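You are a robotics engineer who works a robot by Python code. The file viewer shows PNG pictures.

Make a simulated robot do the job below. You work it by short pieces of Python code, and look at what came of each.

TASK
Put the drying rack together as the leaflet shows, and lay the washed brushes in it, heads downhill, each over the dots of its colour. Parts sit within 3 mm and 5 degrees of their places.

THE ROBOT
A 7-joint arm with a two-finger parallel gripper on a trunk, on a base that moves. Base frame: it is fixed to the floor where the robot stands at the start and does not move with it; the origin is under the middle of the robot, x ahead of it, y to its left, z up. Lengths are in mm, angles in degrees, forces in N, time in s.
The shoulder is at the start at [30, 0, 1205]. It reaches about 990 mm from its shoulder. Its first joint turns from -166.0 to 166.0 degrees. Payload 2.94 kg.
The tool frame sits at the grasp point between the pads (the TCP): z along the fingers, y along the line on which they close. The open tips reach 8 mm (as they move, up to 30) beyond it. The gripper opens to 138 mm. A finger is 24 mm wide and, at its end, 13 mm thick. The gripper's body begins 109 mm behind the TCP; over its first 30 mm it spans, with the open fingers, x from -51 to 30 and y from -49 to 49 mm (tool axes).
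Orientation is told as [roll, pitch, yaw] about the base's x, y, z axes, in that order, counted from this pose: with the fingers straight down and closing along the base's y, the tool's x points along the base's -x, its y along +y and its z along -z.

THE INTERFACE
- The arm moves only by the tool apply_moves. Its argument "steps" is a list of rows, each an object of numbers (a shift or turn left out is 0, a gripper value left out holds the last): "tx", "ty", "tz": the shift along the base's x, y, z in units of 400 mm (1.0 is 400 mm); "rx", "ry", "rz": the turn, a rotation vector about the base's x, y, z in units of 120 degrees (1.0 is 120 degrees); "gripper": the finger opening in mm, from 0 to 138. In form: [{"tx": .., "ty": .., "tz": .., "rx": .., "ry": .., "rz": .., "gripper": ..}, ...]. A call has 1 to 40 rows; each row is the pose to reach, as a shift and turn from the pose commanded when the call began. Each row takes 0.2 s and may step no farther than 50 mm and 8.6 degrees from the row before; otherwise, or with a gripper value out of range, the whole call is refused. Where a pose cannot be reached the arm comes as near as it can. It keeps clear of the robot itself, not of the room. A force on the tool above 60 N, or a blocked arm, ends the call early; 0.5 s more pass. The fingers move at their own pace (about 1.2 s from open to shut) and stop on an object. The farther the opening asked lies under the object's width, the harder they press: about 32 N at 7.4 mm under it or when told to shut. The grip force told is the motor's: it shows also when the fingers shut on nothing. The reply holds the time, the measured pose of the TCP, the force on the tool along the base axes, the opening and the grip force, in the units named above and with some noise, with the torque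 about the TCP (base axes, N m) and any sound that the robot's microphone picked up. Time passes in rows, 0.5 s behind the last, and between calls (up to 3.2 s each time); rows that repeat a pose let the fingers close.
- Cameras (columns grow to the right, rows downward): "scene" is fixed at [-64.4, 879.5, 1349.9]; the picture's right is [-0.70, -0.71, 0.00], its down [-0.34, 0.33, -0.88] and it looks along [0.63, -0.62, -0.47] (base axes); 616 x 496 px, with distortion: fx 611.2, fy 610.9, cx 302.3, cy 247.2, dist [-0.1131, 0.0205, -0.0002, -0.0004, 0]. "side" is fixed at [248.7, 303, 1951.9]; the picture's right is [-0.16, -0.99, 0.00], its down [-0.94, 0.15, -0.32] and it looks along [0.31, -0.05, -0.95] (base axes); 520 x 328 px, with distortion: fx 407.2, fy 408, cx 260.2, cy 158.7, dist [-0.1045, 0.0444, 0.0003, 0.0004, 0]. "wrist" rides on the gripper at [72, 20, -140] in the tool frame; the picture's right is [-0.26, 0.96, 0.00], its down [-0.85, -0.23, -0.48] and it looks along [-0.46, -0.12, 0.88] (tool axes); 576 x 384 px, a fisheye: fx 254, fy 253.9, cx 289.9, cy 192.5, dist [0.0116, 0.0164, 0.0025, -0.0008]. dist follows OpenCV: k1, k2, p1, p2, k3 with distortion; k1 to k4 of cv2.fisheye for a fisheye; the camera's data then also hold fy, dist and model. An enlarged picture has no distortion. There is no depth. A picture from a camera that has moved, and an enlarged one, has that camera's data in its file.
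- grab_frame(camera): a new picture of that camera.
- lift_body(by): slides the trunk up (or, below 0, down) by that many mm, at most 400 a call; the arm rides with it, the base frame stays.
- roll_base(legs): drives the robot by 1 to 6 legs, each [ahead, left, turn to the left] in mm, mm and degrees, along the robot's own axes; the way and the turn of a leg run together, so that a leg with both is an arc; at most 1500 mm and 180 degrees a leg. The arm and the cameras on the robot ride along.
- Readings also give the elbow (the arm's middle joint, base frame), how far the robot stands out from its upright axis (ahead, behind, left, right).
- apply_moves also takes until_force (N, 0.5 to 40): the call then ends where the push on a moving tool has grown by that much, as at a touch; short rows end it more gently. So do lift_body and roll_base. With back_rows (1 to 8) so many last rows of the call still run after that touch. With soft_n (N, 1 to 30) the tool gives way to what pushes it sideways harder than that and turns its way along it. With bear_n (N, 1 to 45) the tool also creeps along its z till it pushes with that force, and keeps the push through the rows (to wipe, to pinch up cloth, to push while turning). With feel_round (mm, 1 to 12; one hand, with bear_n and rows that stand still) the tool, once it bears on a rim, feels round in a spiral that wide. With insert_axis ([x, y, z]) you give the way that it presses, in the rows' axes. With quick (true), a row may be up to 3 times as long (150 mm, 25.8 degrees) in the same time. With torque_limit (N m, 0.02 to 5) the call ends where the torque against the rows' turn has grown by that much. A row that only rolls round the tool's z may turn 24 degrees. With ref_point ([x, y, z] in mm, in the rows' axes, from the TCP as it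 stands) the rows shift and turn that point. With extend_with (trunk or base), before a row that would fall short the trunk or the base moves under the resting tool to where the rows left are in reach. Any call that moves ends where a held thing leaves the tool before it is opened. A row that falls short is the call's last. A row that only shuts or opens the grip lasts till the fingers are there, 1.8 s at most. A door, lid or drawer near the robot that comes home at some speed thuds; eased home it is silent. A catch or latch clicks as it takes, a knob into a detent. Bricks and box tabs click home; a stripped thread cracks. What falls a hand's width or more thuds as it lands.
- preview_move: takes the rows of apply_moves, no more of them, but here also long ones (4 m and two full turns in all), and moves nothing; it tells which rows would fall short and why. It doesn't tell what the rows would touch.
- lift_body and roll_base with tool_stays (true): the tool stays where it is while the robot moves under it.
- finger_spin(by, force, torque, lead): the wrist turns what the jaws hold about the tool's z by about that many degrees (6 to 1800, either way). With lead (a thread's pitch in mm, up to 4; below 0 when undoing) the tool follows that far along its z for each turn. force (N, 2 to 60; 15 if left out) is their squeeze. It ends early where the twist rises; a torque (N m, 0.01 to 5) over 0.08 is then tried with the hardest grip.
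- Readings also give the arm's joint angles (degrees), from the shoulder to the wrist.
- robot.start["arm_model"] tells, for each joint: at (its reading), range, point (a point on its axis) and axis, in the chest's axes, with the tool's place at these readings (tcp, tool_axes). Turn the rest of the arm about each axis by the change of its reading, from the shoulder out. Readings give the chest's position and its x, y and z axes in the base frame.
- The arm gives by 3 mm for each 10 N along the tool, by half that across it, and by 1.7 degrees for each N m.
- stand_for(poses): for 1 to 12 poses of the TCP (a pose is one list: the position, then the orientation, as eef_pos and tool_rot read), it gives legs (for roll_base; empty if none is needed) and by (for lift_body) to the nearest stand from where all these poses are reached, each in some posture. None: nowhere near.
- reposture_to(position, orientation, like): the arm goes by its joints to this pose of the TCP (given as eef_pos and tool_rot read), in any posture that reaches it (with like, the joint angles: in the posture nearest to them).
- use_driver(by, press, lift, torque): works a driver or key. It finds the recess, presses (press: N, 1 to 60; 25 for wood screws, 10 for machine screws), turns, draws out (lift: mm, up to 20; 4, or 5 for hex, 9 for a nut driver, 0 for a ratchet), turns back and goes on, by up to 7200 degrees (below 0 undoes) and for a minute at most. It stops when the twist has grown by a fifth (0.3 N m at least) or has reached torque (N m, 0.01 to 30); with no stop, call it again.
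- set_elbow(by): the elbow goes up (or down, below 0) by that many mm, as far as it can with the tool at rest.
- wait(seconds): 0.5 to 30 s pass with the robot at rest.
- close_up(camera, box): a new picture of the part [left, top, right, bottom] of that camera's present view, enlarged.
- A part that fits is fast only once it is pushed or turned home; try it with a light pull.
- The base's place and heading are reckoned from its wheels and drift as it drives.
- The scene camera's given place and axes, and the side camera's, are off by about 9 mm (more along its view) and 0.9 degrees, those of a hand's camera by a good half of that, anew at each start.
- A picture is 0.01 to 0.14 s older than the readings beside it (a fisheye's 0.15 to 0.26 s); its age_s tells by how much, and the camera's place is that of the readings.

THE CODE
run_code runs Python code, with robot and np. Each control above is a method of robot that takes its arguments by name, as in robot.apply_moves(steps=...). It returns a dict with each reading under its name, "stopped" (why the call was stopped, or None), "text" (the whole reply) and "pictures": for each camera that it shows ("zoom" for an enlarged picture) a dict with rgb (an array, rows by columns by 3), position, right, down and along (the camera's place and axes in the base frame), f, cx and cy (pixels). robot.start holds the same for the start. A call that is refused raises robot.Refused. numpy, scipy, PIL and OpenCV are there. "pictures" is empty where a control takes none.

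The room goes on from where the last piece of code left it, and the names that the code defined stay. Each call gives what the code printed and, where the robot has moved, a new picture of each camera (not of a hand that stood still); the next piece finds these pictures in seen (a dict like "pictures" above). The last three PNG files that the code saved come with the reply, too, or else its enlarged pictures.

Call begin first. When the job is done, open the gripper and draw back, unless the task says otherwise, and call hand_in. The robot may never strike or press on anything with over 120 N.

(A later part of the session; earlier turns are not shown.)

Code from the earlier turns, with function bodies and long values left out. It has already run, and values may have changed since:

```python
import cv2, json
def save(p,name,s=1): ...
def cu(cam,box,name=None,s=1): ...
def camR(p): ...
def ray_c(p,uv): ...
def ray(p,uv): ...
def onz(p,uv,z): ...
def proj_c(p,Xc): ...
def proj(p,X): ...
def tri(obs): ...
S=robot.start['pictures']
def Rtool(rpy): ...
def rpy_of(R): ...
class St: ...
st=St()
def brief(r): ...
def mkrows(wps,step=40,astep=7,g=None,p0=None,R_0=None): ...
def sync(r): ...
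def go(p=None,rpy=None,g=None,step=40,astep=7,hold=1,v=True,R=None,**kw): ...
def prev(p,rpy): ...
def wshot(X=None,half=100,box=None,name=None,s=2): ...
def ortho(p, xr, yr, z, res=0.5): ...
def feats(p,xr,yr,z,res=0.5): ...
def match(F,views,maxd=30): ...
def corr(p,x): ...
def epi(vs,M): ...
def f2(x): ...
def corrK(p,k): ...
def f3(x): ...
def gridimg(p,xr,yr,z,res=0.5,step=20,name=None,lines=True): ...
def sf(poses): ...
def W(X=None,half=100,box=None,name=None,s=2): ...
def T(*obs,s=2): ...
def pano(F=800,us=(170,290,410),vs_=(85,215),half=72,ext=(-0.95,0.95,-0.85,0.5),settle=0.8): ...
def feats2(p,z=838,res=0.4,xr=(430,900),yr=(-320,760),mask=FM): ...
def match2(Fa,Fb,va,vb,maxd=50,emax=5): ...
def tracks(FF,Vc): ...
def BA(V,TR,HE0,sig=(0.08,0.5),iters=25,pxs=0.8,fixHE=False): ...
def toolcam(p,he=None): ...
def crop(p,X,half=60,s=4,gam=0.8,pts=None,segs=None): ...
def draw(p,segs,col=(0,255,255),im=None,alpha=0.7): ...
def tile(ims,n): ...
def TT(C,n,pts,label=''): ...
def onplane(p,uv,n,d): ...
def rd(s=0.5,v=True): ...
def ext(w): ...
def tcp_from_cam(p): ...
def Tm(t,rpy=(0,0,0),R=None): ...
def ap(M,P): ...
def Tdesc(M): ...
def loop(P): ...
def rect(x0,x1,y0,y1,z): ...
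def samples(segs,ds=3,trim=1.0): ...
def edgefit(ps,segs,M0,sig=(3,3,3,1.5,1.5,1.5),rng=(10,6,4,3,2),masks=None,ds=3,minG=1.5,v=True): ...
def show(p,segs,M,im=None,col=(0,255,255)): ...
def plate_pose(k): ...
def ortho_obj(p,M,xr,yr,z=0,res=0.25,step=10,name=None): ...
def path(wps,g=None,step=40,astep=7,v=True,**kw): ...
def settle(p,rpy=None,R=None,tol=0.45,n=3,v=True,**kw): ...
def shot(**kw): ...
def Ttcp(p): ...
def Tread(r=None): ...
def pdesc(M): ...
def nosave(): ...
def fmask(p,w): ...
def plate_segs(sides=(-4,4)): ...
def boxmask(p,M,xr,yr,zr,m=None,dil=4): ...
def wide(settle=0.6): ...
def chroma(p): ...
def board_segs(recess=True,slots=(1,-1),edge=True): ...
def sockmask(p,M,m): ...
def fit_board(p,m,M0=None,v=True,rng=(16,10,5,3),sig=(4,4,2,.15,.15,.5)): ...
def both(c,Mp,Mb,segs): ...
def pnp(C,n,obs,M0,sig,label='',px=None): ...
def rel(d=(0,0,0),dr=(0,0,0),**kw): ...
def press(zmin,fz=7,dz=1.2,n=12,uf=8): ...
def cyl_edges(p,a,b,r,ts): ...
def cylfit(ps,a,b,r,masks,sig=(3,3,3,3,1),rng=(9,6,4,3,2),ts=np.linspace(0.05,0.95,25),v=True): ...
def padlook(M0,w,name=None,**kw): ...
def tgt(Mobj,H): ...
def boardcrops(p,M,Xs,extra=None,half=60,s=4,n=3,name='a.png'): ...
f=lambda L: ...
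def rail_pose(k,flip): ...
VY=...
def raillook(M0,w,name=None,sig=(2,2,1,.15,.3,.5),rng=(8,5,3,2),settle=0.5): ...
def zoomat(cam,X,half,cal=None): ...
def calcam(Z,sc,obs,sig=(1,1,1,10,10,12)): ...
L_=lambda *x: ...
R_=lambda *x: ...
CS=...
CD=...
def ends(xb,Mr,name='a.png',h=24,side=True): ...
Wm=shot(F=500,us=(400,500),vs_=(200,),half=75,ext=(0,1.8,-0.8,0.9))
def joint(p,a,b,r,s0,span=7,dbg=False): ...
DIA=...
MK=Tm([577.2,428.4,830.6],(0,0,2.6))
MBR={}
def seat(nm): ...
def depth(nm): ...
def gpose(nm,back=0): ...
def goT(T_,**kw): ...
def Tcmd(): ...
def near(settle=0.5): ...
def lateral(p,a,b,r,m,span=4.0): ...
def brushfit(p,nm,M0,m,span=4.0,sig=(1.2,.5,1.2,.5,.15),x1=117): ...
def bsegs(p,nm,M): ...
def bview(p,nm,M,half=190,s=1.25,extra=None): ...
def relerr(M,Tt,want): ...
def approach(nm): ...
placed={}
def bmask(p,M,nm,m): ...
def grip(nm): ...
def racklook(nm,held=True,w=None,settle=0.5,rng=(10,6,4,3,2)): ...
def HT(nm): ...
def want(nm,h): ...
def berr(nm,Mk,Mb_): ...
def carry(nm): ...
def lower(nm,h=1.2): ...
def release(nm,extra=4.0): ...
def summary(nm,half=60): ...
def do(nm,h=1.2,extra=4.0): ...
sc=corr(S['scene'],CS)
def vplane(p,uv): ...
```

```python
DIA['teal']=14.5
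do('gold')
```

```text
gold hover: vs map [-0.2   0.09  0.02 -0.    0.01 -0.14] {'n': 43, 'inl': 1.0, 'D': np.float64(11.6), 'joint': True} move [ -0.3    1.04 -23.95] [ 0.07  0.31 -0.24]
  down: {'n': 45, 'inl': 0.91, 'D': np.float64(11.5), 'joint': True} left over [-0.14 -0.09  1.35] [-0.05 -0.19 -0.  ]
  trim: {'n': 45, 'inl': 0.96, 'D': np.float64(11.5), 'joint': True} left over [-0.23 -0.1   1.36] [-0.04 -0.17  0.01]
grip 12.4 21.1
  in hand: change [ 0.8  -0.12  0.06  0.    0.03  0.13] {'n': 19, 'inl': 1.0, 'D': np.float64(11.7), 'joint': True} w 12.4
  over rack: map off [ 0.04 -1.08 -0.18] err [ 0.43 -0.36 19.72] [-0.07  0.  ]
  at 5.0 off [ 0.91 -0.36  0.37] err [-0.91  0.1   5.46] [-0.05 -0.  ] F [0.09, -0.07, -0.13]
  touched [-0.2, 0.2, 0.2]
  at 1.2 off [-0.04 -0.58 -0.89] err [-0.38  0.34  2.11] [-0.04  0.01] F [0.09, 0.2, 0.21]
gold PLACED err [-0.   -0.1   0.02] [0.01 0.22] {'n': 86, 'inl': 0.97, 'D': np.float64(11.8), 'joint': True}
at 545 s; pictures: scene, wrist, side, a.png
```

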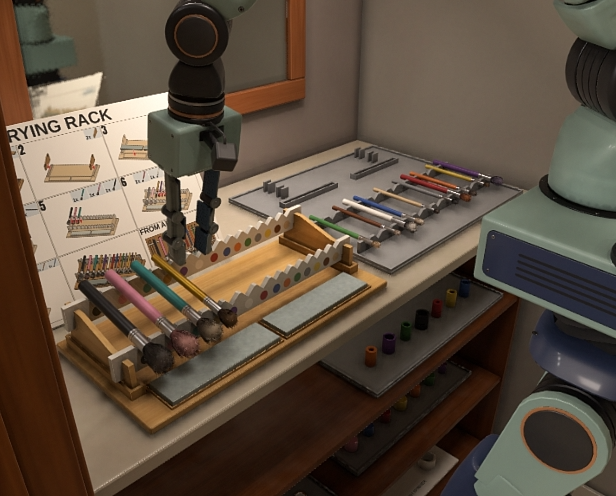

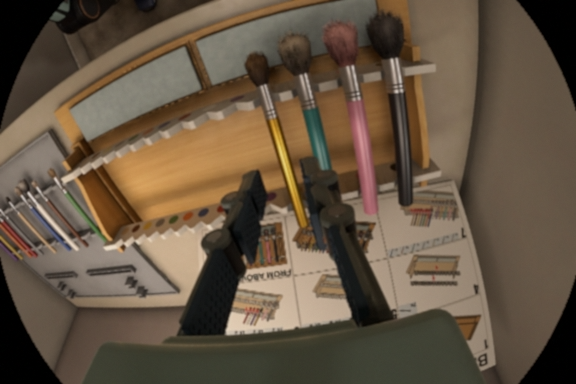

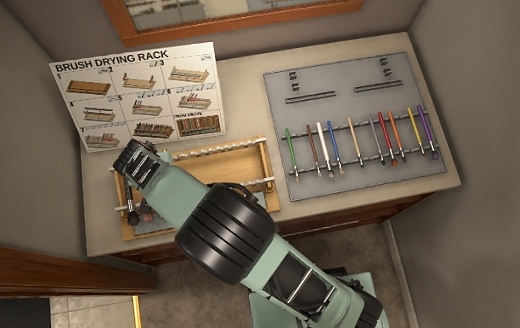

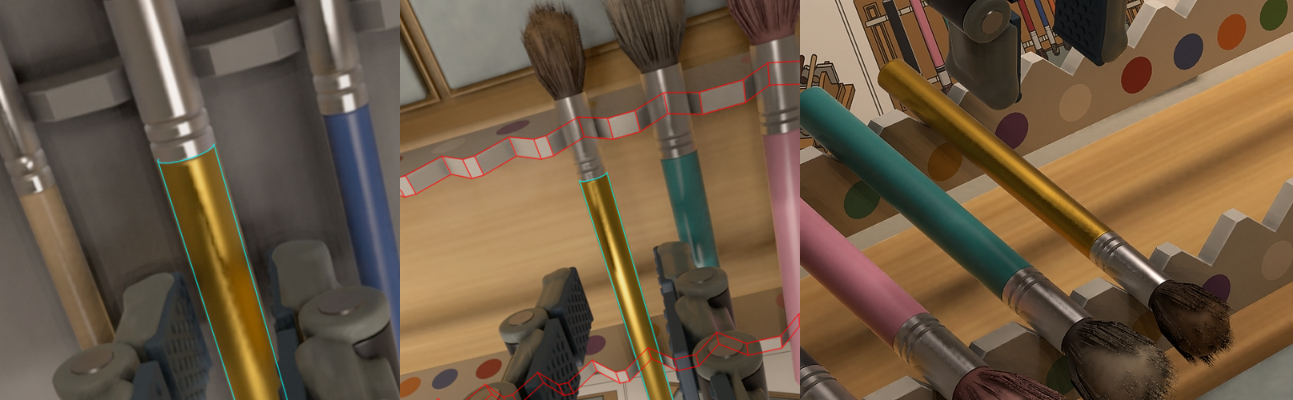

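```python
DIA['gold']=12.0
def release(nm,extra=4.0):
    w=st.w+extra; r=go(g=w,hold=2,v=False)
    up=-st.R[:,2]; r=rel(up*12,step=2.5,v=False); r=rel(up*20,step=10,v=False); go(g=w+14,v=False)
    p,Tt,Mk,off=racklook(nm,False,w+14)
    M,inf=brushfit(p,nm,Mk@seat(nm),fmask(p,w+14),3,sig=(1,.3,1,.3,.15)); e,a=berr(nm,Mk,M)
    print(nm,'PLACED err',e,a,inf); placed[nm]=e; st.ims.append(bview(p,nm,M,330,0.72,Mk))
    r=rel(up*30,step=15,v=False)
do('purple',1.6,3.3)
```

```text
purple hover: vs map [ 0.9  -0.75  0.    0.   -0.   -0.12] {'n': 49, 'inl': 0.96, 'D': np.float64(11.2), 'joint': True} move [ -0.91  -3.43 -18.73] [ 0.05 -0.1   0.01]
  down: {'n': 44, 'inl': 0.91, 'D': np.float64(11.2), 'joint': True} left over [ 1.12 -0.92 -2.48] [ 0.12 -0.18 -0.31]
  trim: {'n': 40, 'inl': 0.97, 'D': np.float64(11.2), 'joint': True} left over [ 1.75 -0.07 -1.25] [ 0.15 -0.21 -0.05]
grip 12.1 21.2
  in hand: change [-0.1  -0.15  0.04 -0.    0.01  0.02] {'n': 17, 'inl': 1.0, 'D': np.float64(11.4), 'joint': True} w 12.1
  over rack: map off [ 0.52 -1.25  0.36] err [-0.52  1.34 18.35] [-0.09  0.17]
  at 5.0 off [ 0.15 -0.4   1.15] err [ 0.13 -0.45  6.77] [-0.11  0.17] F [0.47, 0.05, -0.02]
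  at 1.6 off [-0.63 -0.89  0.26] err [-0.44  0.29  1.4 ] [-0.02  0.15] F [0.45, -0.91, 1.95]
purple PLACED err [-0.3  -0.47 -0.04] [-0.   -0.12] {'n': 79, 'inl': 1.0, 'D': np.float64(11.5), 'joint': True}
at 578 s; pictures: scene, wrist, side, a.png
```

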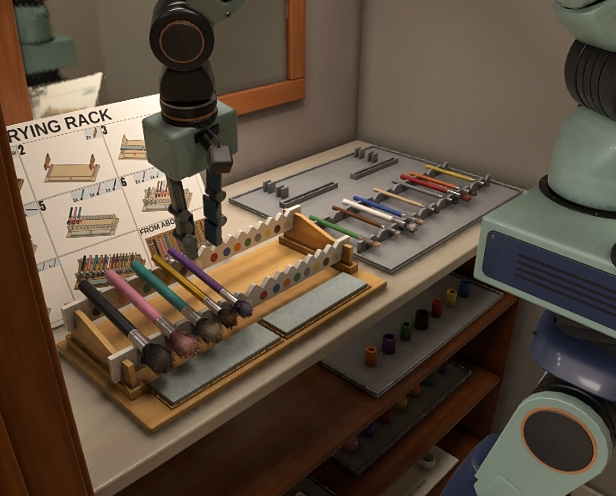

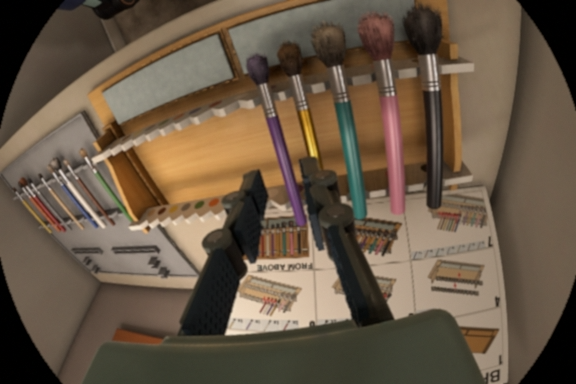

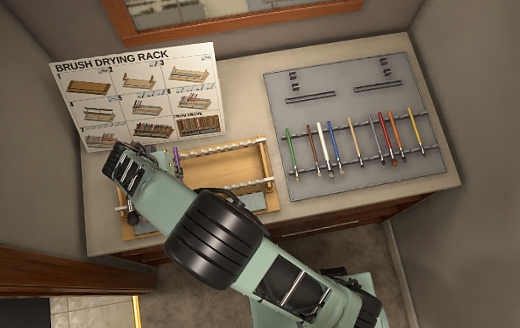

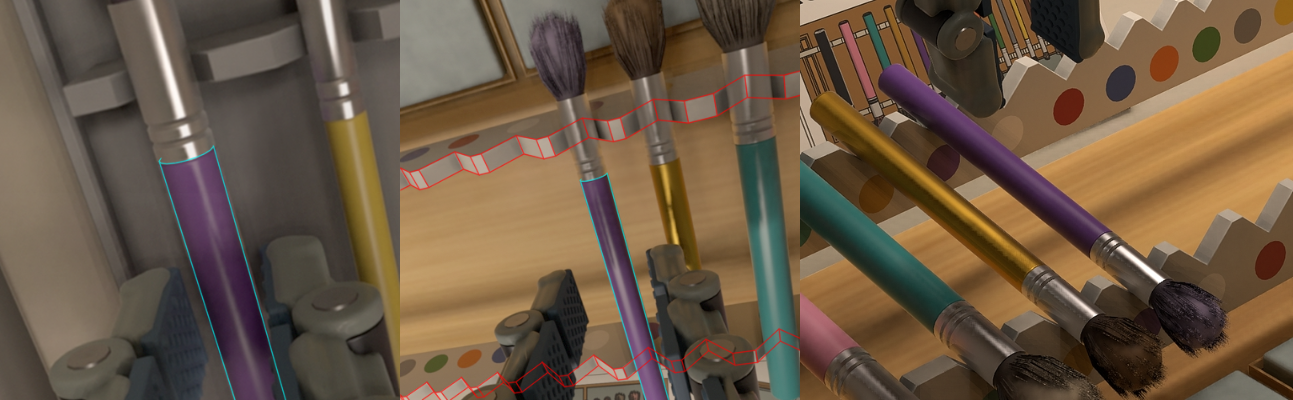

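```python
DIA['purple']=11.7
do('white',2.0,3.5)
import shutil; shutil.copy('a.png','b.png')
do('red',2.0,3.5)
```

```text
white hover: vs map [-1.    1.24  0.08  0.    0.03 -0.  ] {'n': 39, 'inl': 1.0, 'D': np.float64(11.5), 'joint': True} move [  1.92   1.16 -21.05] [0.02 0.04 0.08]
  down: {'n': 49, 'inl': 0.96, 'D': np.float64(11.5), 'joint': True} left over [-1.29 -1.18 -0.96] [0.02 0.05 0.08]
  trim: {'n': 41, 'inl': 1.0, 'D': np.float64(11.5), 'joint': True} left over [-1.54  0.38  0.89] [0.09 0.15 0.09]
grip 11.4 17.1
  in hand: change [ 0.1  -0.51  0.05  0.    0.02  0.03] {'n': 19, 'inl': 1.0, 'D': np.float64(11.3), 'joint': True} w 11.4
  over rack: map off [ 0.78 -0.09  0.38] err [-0.26 -0.3  19.31] [-0.01  0.  ]
  at 5.0 off [-0.17 -0.22  0.06] err [-0.24 -0.31  4.19] [-0.07 -0.02] F [-0.17, -0.1, -0.16]
  at 2.0 off [-0.51  0.51 -0.33] err [-0.19 -0.31  3.14] [-0.04 -0.02] F [0.11, -0.05, -0.44]
  at 2.0 off [-0.24  0.31  0.02] err [-0.19 -0.26  2.12] [-0.06 -0.02] F [0.25, -0.59, -0.18]
white PLACED err [ 0.29 -0.39  0.06] [-0.   -0.03] {'n': 82, 'inl': 0.96, 'D': np.float64(11.3), 'joint': True}
red hover: vs map [-0.7  -0.43  0.02 -0.    0.01 -0.15] {'n': 42, 'inl': 1.0, 'D': np.float64(10.4), 'joint': True} move [  0.25  -0.01 -22.5 ] [ 0.15  0.31 -0.38]
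  down: {'n': 42, 'inl': 0.88, 'D': np.float64(10.4), 'joint': True} left over [-0.06  0.14  0.61] [-0.2  -0.14  0.13]
grip 10.9 18.8
  in hand: change [ 0.   -0.25  0.05  0.    0.02  0.1 ] {'n': 18, 'inl': 1.0, 'D': np.float64(10.5), 'joint': True} w 10.9
  over rack: map off [-0.4  -0.09 -0.32] err [-0.9   1.18 19.9 ] [-0.08 -0.01]
  at 5.0 off [-0.33  0.73 -0.69] err [ 0.39 -2.19  4.47] [-0.05 -0.  ] F [-0.17, -0.09, -0.32]
  at 2.0 off [0.63 0.49 0.05] err [-1.01  1.31  3.31] [-0.11 -0.01] F [-0.32, 0.05, -0.66]
  at 2.0 off [1.17 1.52 0.33] err [ 0.38 -0.21  2.22] [-0.09 -0.01] F [0.1, 0.29, -0.43]
red PLACED err [ 0.49 -0.37  0.09] [0. 0.] {'n': 76, 'inl': 1.0, 'D': np.float64(10.5), 'joint': True}
at 638 s; pictures: scene, wrist, side, b.png, a.png
```

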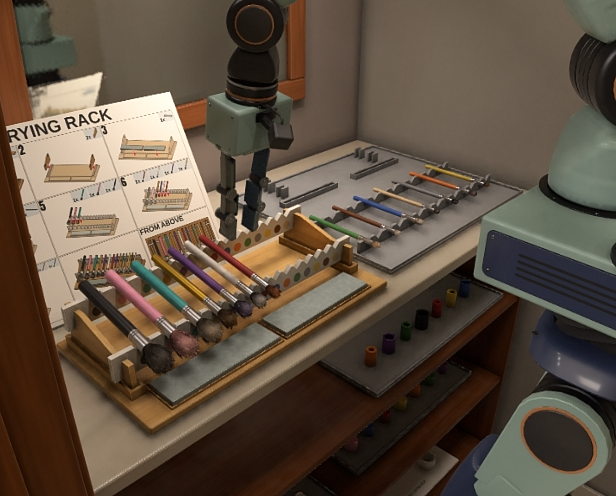

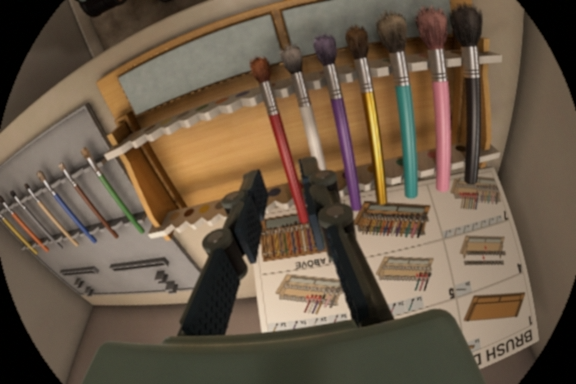

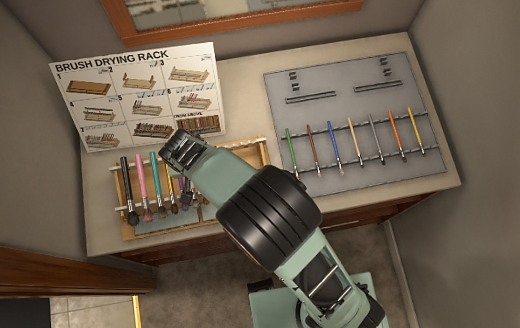

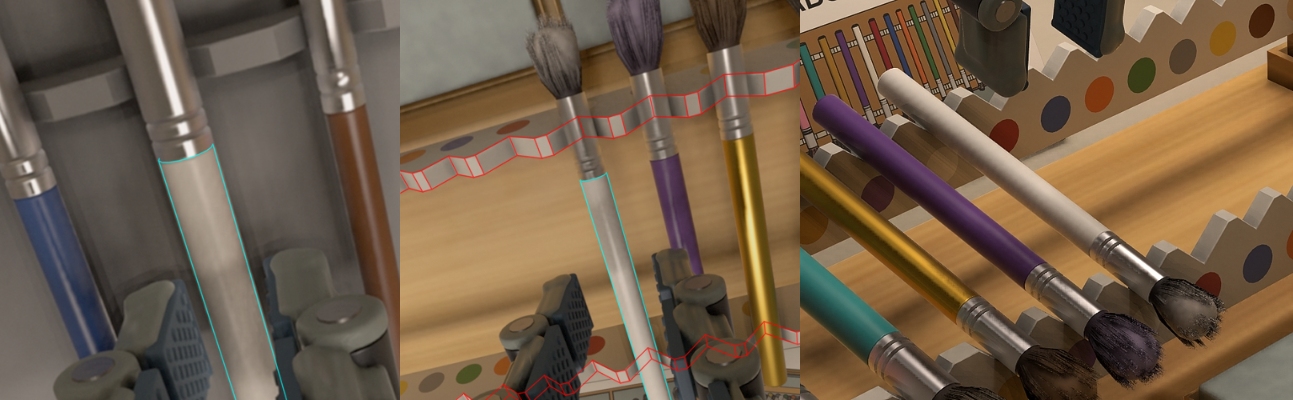

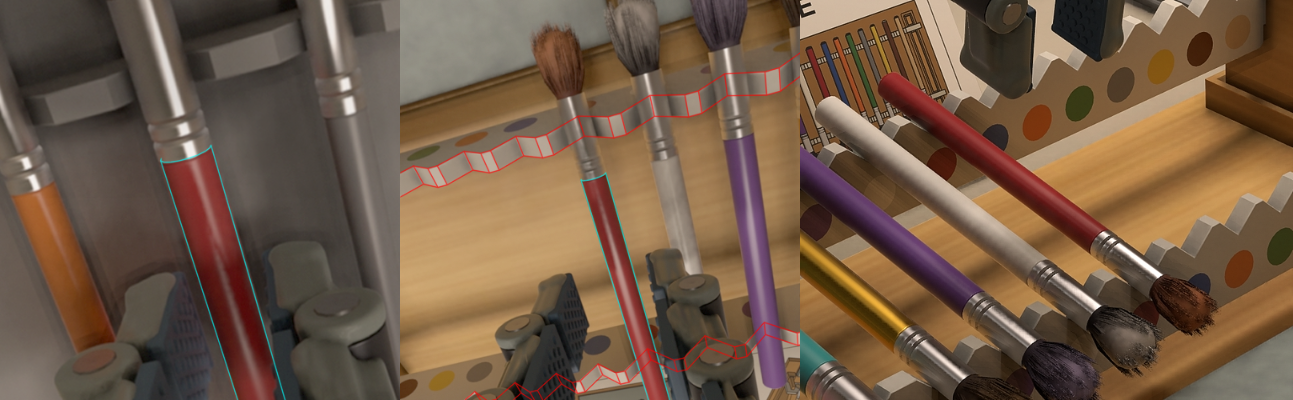

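```python
def depth(nm): return 6 if DIA[nm]>13 else 4.5 if DIA[nm]>10 else 4.0
def approach(nm):
    w=DIA[nm]+(7 if DIA[nm]>10 else 9); M=MBR[nm]; T_=M@gpose(nm,22); hi=T_[:3,3]+T_[:3,:3]@[0,0,-45]; o=rpy_of(T_[:3,:3])
    wps=[]
    if st.p[1]>190: wps.append(([st.p[0],st.p[1],max(st.p[2],975)],rpy_of(st.R))); wps.append(([600,max(hi[1],160),985],o))
    wps+=[([hi[0],hi[1],max(hi[2],965)],o),(hi,o)]
    r=path(wps,g=w,step=35,v=False); assert not r['stopped']
    r=goT(T_,step=10,v=False); assert not r['stopped']
    p=near(0.7); M,inf=brushfit(p,nm,M,fmask(p,w)); d,dr=relerr(M,Ttcp(p),gpose(nm)); print(nm,'hover: vs map',Tdesc(np.linalg.inv(MBR[nm])@M),inf,'move',d,dr,'q',st.last['joint angles'])
    st.ims=[bview(p,nm,M)]
    assert inf['joint'] and inf['inl']>0.7 and np.abs(Tdesc(np.linalg.inv(MBR[nm])@M)[:3]).max()<4
    r=rel(d,np.clip(dr,-.6,.6)*0.7,step=3,until_force=3,v=False); assert not r['stopped'],brief(r)
    for i in range(3):
        p=near(); M,inf=brushfit(p,nm,M,fmask(p,w),2.5); Tt=Ttcp(p); d,dr=relerr(M,Tt,gpose(nm)); dt=Tt[:3,:3].T@d; print('  down:',inf,'left over (tool axes)',dt)
        if i==2 or (abs(dt[1])<1.0 and -1.6<dt[2]<0.8): break
        r=rel(Tt[:3,:3]@np.array([0,dt[1]*.8,dt[2]*.7]),step=2,until_force=3,v=False)
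    st.ims.append(bview(p,nm,M)); st.H=np.linalg.inv(Tt)@M; st.Mt=M
    return dt
for nm in ('tan','blue'):
    T_=MK@Tm([0,0,2])@seat(nm)@gpose(nm); prev(T_[:3,3],rpy_of(T_[:3,:3]))
d=approach('tan')
z=zoomat('scene',ap(MBR['tan'],[30,0,10]),40,CS)
save(tile(st.ims,2),'a.png'); save(z,'b.png')
```

```text
every row is in reach
every row is in reach
tan hover: vs map [ 0.2  -1.49  0.04  0.    0.01  0.01] {'n': 44, 'inl': 1.0, 'D': np.float64(8.0), 'joint': True} move [  1.06  -9.18 -19.16] [ 0.12 -0.11  0.04] q [-4.9, 44.9, -20.2, 113.7, -22.1, 20.5, 10.0]
  down: {'n': 41, 'inl': 1.0, 'D': np.float64(8.0), 'joint': True} left over (tool axes) [1.04 0.14 0.76]
at 646 s; pictures: scene, wrist, side, a.png, b.png
```

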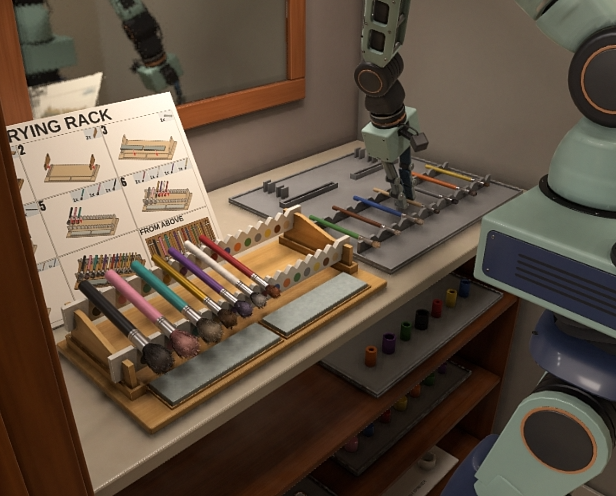

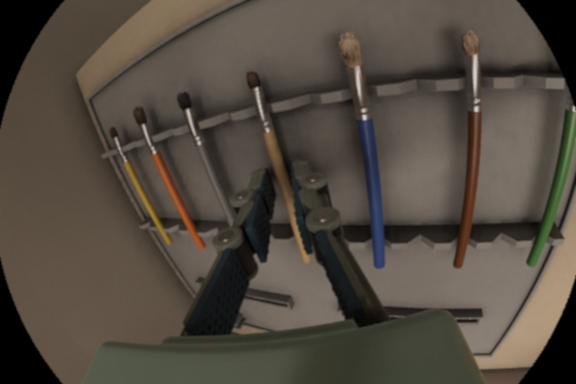

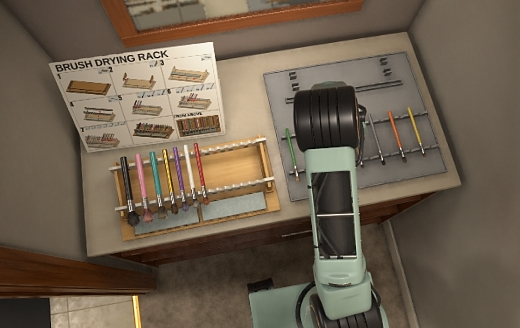

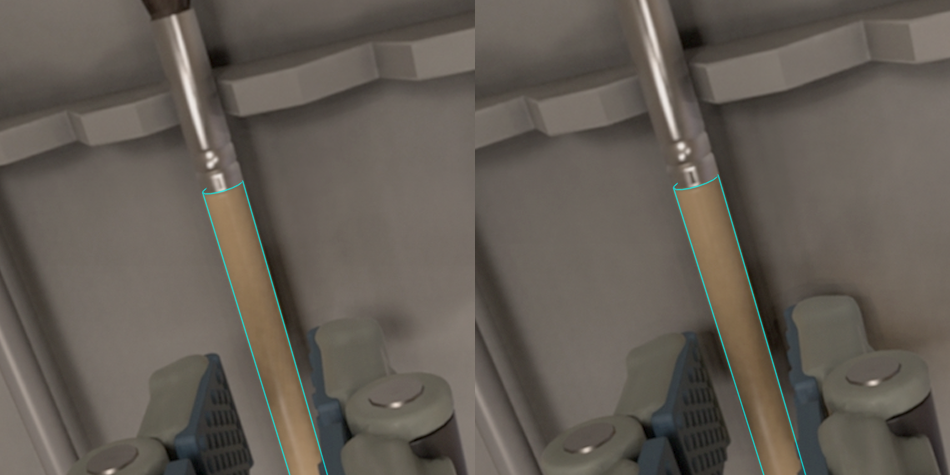

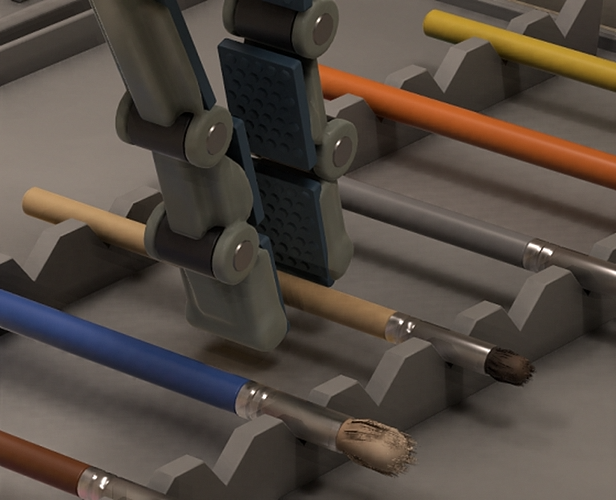

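```python
DIA['tan']=8.0
grip('tan'); carry('tan'); print(brief(st.last))
z=zoomat('scene',ap(MK@seat('tan'),[30,0,10]),45,CS)
save(tile([cv2.resize(i,(475,475)) for i in st.ims[2:]],2),'a.png'); save(z,'b.png')
```

```text
grip 8.2 26.4
  in hand: change [ 0.1  -0.39  0.14  0.    0.03  0.09] {'n': 20, 'inl': 1.0, 'D': np.float64(7.9), 'joint': True} w 8.2
  over rack: map off [-0.26 -0.93  1.06] err [-1.15  1.43 18.96] [-0.09 -0.03]
t=655.9 pos=[579.9, 254.9, 935.5] rot=[-21.9, -10.3, 2.4] F=[-0.4, 0.0, -1.2] T=[0.01, 0.02, -0.02] w=8.2 gf=26.4 q=[-46.4, 35.4, -20.2, 121.1, -26.4, 29.3, 53.2] | mean force: [-0.25, -0.1, -0.27]
at 656 s; pictures: scene, wrist, side, a.png, b.png
```

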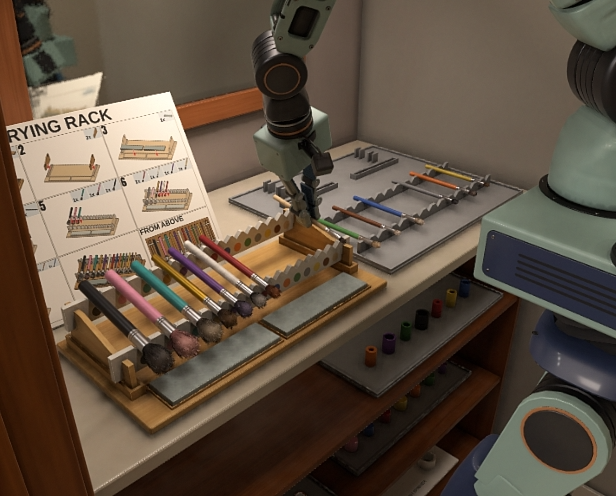

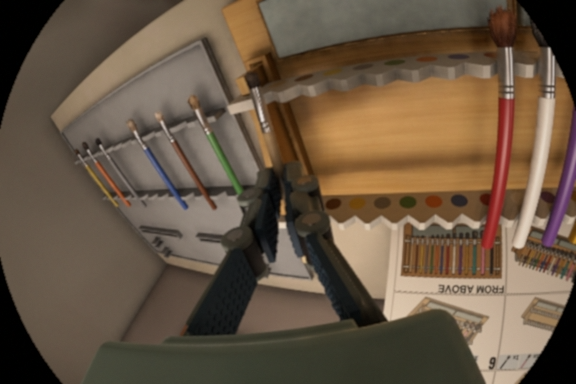

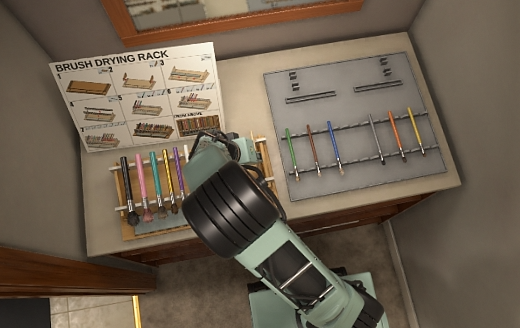

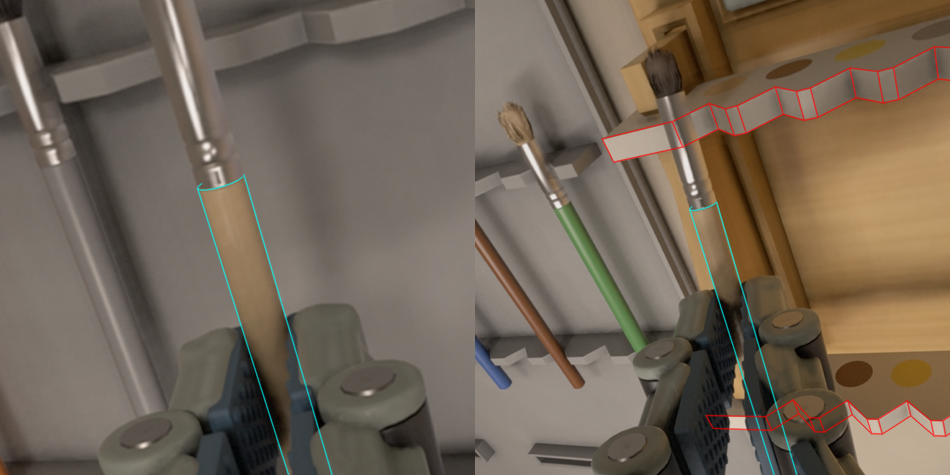

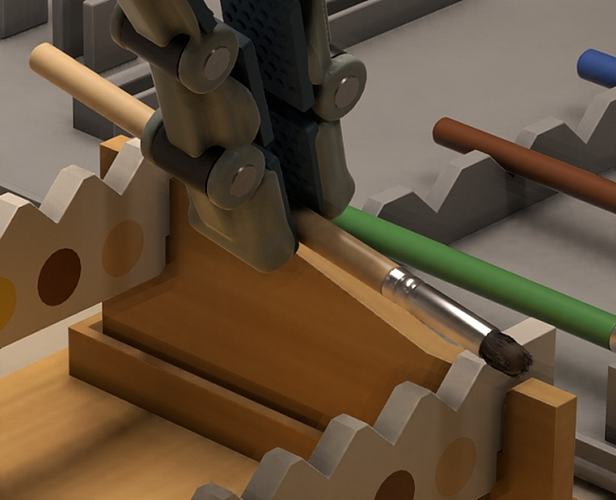

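```python
lower('tan',2.0); release('tan',3.5); summary('tan',45)
```

```text
at 5.0 off [-0.71 -1.2   0.36] err [ 1.   -0.56  5.2 ] [-0.01 -0.04] F [0.21, 0.05, 0.21]
  at 2.0 off [ 0.29 -1.27 -0.64] err [-0.73 -0.11  2.67] [-0.13 -0.04] F [-0.07, -0.03, -0.07]
tan PLACED err [-0.98 -0.22 -0.17] [0.01 0.08] {'n': 67, 'inl': 1.0, 'D': np.float64(8.2), 'joint': True}
at 665 s; pictures: scene, wrist, side, a.png
```

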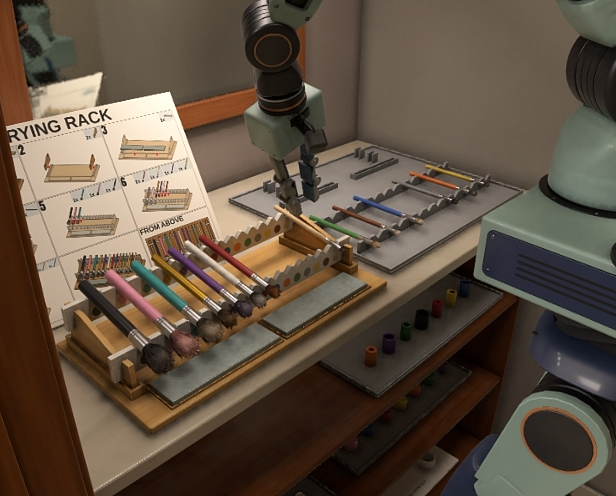

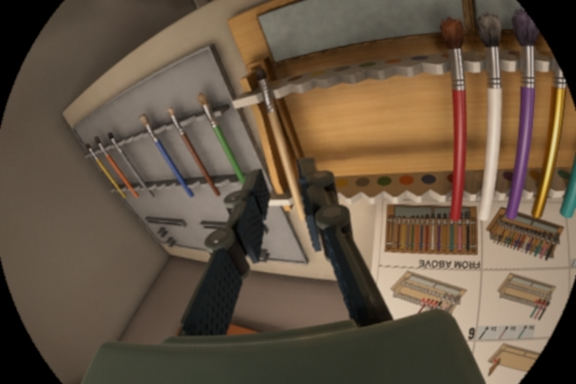

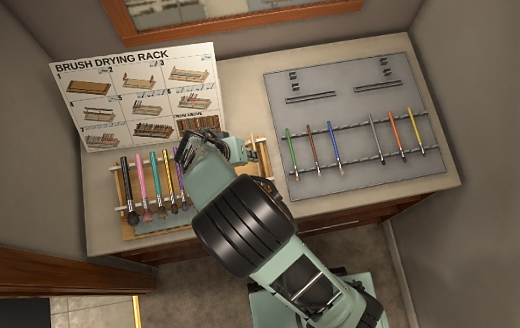

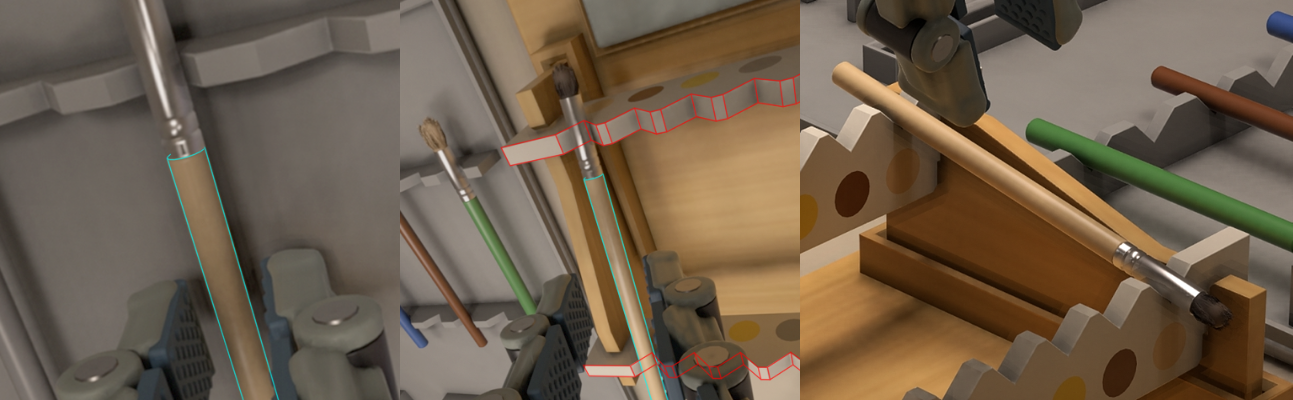

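```python
def lower(nm,h=2.0):
    e,a=st.e; aim=0.2
    for hh in (5.5,h,h,h,h):
        d=MK[:3,:3]@(np.array([aim,0,hh])-e)
        if hh==h and -1.0<e[2]-h<1.0 and abs(e[0]-aim)<0.65 and abs(e[1])<0.9: break
        if np.abs(d).max()<2.5: d*=0.75
        dr=MK[:3,:3]@np.array([0,-a[0],-a[1]]) if np.abs(a).max()>0.35 else np.zeros(3)
        r=rel(d,np.clip(dr,-1,1)*0.7,step=2.5,until_force=2.5,v=False)
        if r['stopped']: print('  touched',r['contact_force'])
        p,Tt,M,off=racklook(nm,rng=(8,5,3,2)); e,a=berr(nm,M,Tt@st.H); print('  at',hh,'off',off,'err',e,a,'F',st.last.get('mean force'))
    st.e=(e,a); assert abs(e[0])<1.6 and abs(e[1])<2 and e[2]<h+2.5
def release(nm,extra=4.0):
    w=st.w+extra; r=go(g=w,hold=2,v=False)
    up=-st.R[:,2]; r=rel(up*12,step=2.5,v=False); r=rel(up*20,step=10,v=False); go(g=w+14,v=False)
    p,Tt,Mk,off=racklook(nm,False,w+14); m=fmask(p,w+14)
    M,inf=brushfit(p,nm,Mk@seat(nm),m,3,sig=(1,.3,1,.3,.15)); e,a=berr(nm,Mk,M)
    print(nm,'PLACED err',e,a,inf); placed[nm]=e; st.ims.append(bview(p,nm,M,330,0.72,Mk))
    for k in placed:
        if k!=nm and abs(VY[k]-VY[nm])<30:
            try:
                M,inf=brushfit(p,k,Mk@seat(k),m,2,sig=(1,.3,1,.3,.15)); print('  neighbour',k,berr(k,Mk,M)[0],'was',placed[k],inf)
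            except Exception as ex: print('  neighbour',k,'not seen')
    r=rel(up*30,step=15,v=False)
def do(nm,h=2.0,extra=3.5):
    d=approach(nm); assert abs(d[1])<1.8 and -2.2<d[2]<1.4
    grip(nm); carry(nm); lower(nm,h)
    z=zoomat('scene',ap(MK@seat(nm),[30,0,5]),32,CS); save(z,'b.png')
    release(nm,extra); summary(nm,45)
DIA['brown']=7.9
do('brown',2.3)
```

```text
brown hover: vs map [-0.5  -0.29  0.03  0.    0.   -0.08] {'n': 39, 'inl': 0.95, 'D': np.float64(8.1), 'joint': True} move [  2.58  -7.98 -20.29] [-0.    0.22 -0.28] q [-20.7, 43.5, -18.8, 116.5, -22.1, 25.1, 25.5]
  down: {'n': 45, 'inl': 0.98, 'D': np.float64(8.0), 'joint': True} left over (tool axes) [ 2.63 -0.42 -2.21]
  down: {'n': 42, 'inl': 1.0, 'D': np.float64(8.0), 'joint': True} left over (tool axes) [2.4  0.25 0.5 ]
grip 8.0 26.2
  in hand: change [ 0.2  -0.25  0.09  0.    0.01  0.02] {'n': 20, 'inl': 1.0, 'D': np.float64(7.8), 'joint': True} w 8.0
  over rack: map off [ 0.6  -0.16 -0.1 ] err [-0.05  2.3  19.11] [-0.02 -0.22]
  at 5.5 off [ 0.73 -1.44 -0.51] err [-0.45  0.77  5.54] [-0.14 -0.22] F [-0.02, 0.2, -0.03]
  at 2.3 off [-0.38 -1.13 -0.5 ] err [1.08 0.14 2.02] [-0.19 -0.21] F [-0.01, -0.59, 0.3]
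  at 2.3 off [ 0.55 -1.89  0.48] err [ 0.37 -0.46  2.05] [-0.22 -0.24] F [-0.11, 0.29, -0.36]
brown PLACED err [ 0.89 -0.48  0.16] [0.01 0.21] {'n': 53, 'inl': 0.91, 'D': np.float64(7.9), 'joint': True}
  neighbour tan [-1.08 -0.22 -0.19] was [-0.98 -0.22 -0.17] {'n': 84, 'inl': 0.96, 'D': np.float64(8.2), 'joint': True}
at 693 s; pictures: scene, wrist, side, b.png, a.png
```

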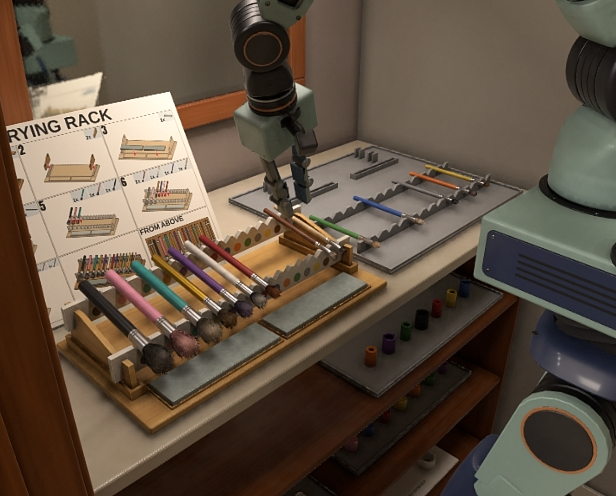

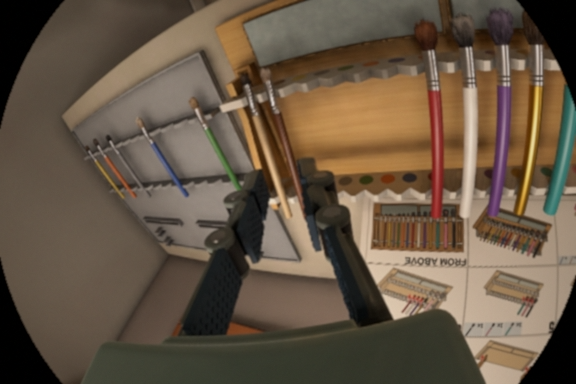

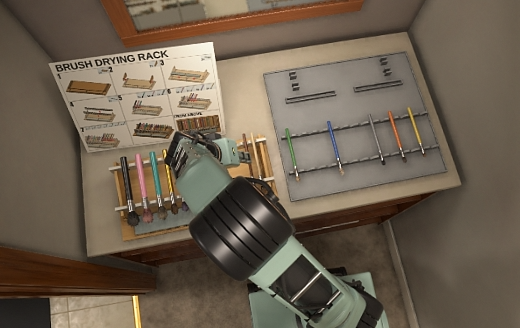

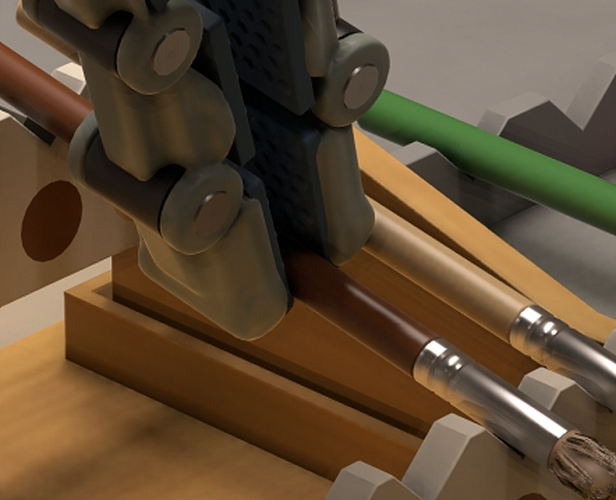

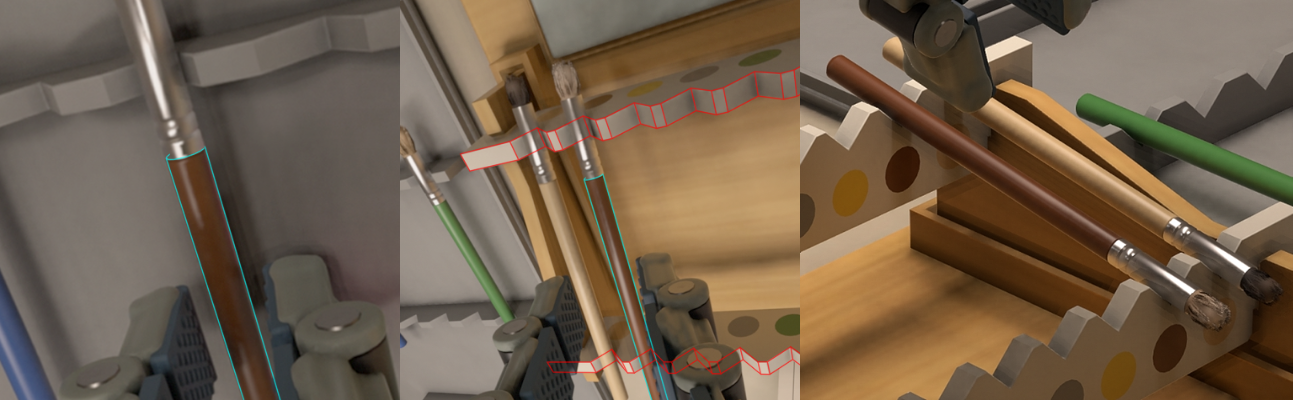

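```python
DIA['yellow']=8.3
do('yellow',2.3)
```

```text
yellow hover: vs map [-0.4  -1.91 -0.01  0.   -0.01 -0.11] {'n': 51, 'inl': 1.0, 'D': np.float64(8.3), 'joint': True} move [ -0.52 -10.49 -19.23] [-0.19 -0.06 -0.05] q [22.1, 50.9, -14.5, 96.4, -19.2, 23.1, -14.5]
  down: {'n': 41, 'inl': 1.0, 'D': np.float64(8.2), 'joint': True} left over (tool axes) [ 0.06 -0.05  0.78]
grip 8.7 25.8
  in hand: change [-0.3  -0.11  0.02 -0.    0.03  0.09] {'n': 18, 'inl': 1.0, 'D': np.float64(8.1), 'joint': True} w 8.7
  over rack: map off [-0.76 -0.58 -0.62] err [-0.72  2.23 19.13] [0.06 0.01]
  at 5.5 off [ 0.73 -0.83 -0.51] err [ 1.56 -1.06  6.17] [-0.1  -0.01] F [0.1, -0.25, -0.35]
  at 2.3 off [ 1.2  -1.09 -0.53] err [-0.13 -0.11  1.3 ] [-0.21 -0.01] F [-0.29, -0.06, 0.45]
yellow PLACED err [ 0.   -0.46 -0.  ] [-0.01 -0.05] {'n': 70, 'inl': 1.0, 'D': np.float64(8.1), 'joint': True}
  neighbour brown [ 0.89 -0.76  0.15] was [ 0.89 -0.48  0.16] {'n': 80, 'inl': 0.96, 'D': np.float64(7.8), 'joint': True}
at 721 s; pictures: scene, wrist, side, b.png, a.png
```

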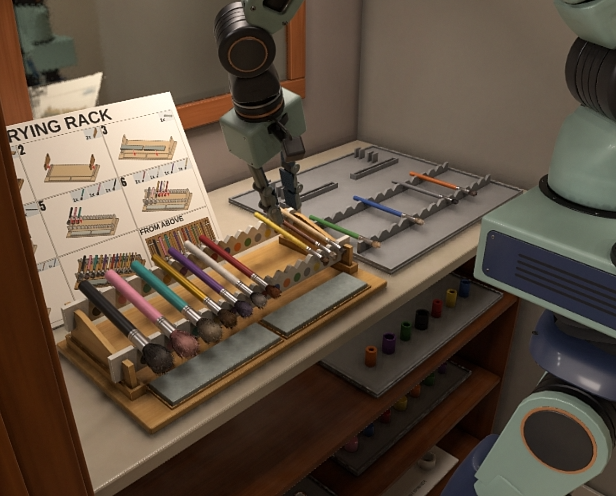

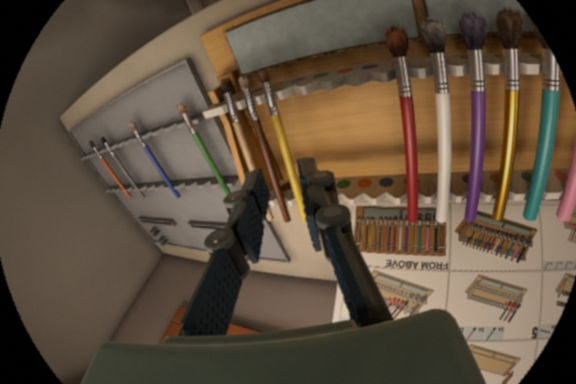

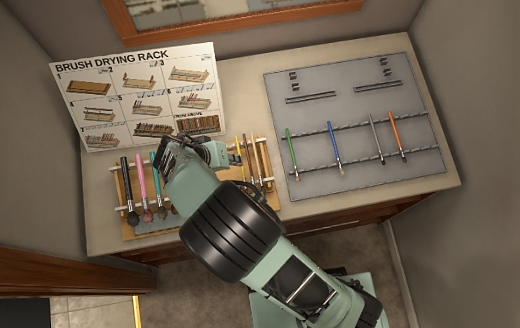

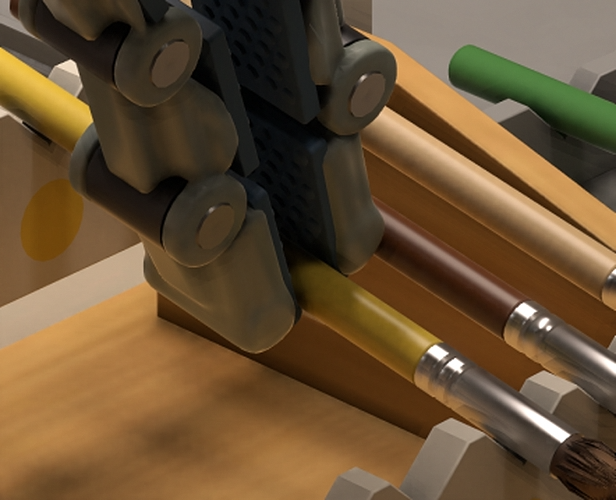

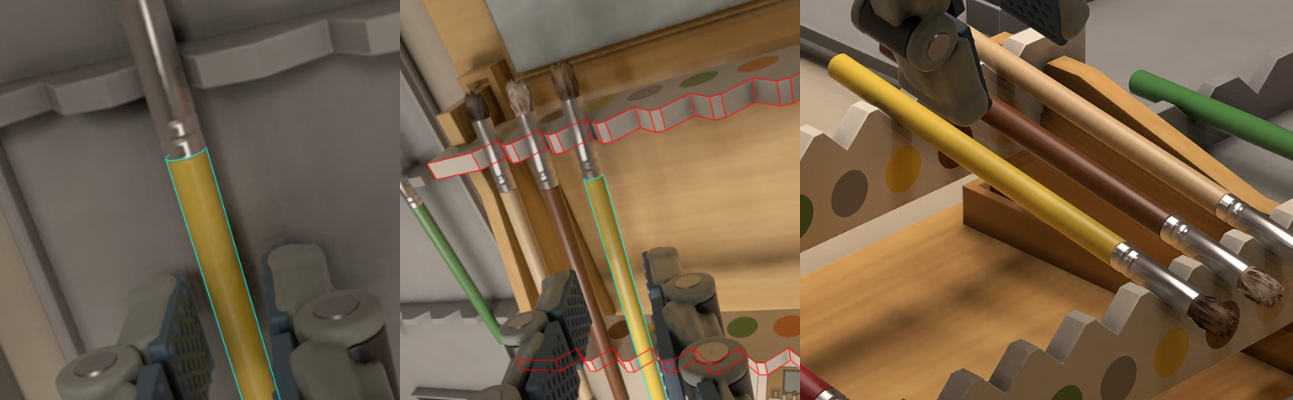

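```python
DIA['grey']=8.5
MBR['grey']=MBR['grey']@Tm([0,-1.3,0])
try:
    d=approach('grey')
finally:
    save(tile(st.ims,2),'a.png',1.3)
```

```text
grey hover: vs map [-0.3  -0.61  0.   -0.    0.   -0.07] {'n': 41, 'inl': 0.83, 'D': np.float64(8.7), 'joint': True} move [  0.84  -7.71 -18.05] [ 0.06  0.08 -0.17] q [4.3, 46.2, -19.1, 109.7, -21.6, 19.9, 1.7]
  down: {'n': 43, 'inl': 0.95, 'D': np.float64(8.8), 'joint': True} left over (tool axes) [ 0.14 -0.42  1.79]
  down: {'n': 41, 'inl': 0.95, 'D': np.float64(8.9), 'joint': True} left over (tool axes) [ 0.63 -0.26  1.27]
  down: {'n': 41, 'inl': 0.93, 'D': np.float64(8.9), 'joint': True} left over (tool axes) [ 0.61 -0.25  1.21]
at 732 s; pictures: scene, wrist, side, a.png
```

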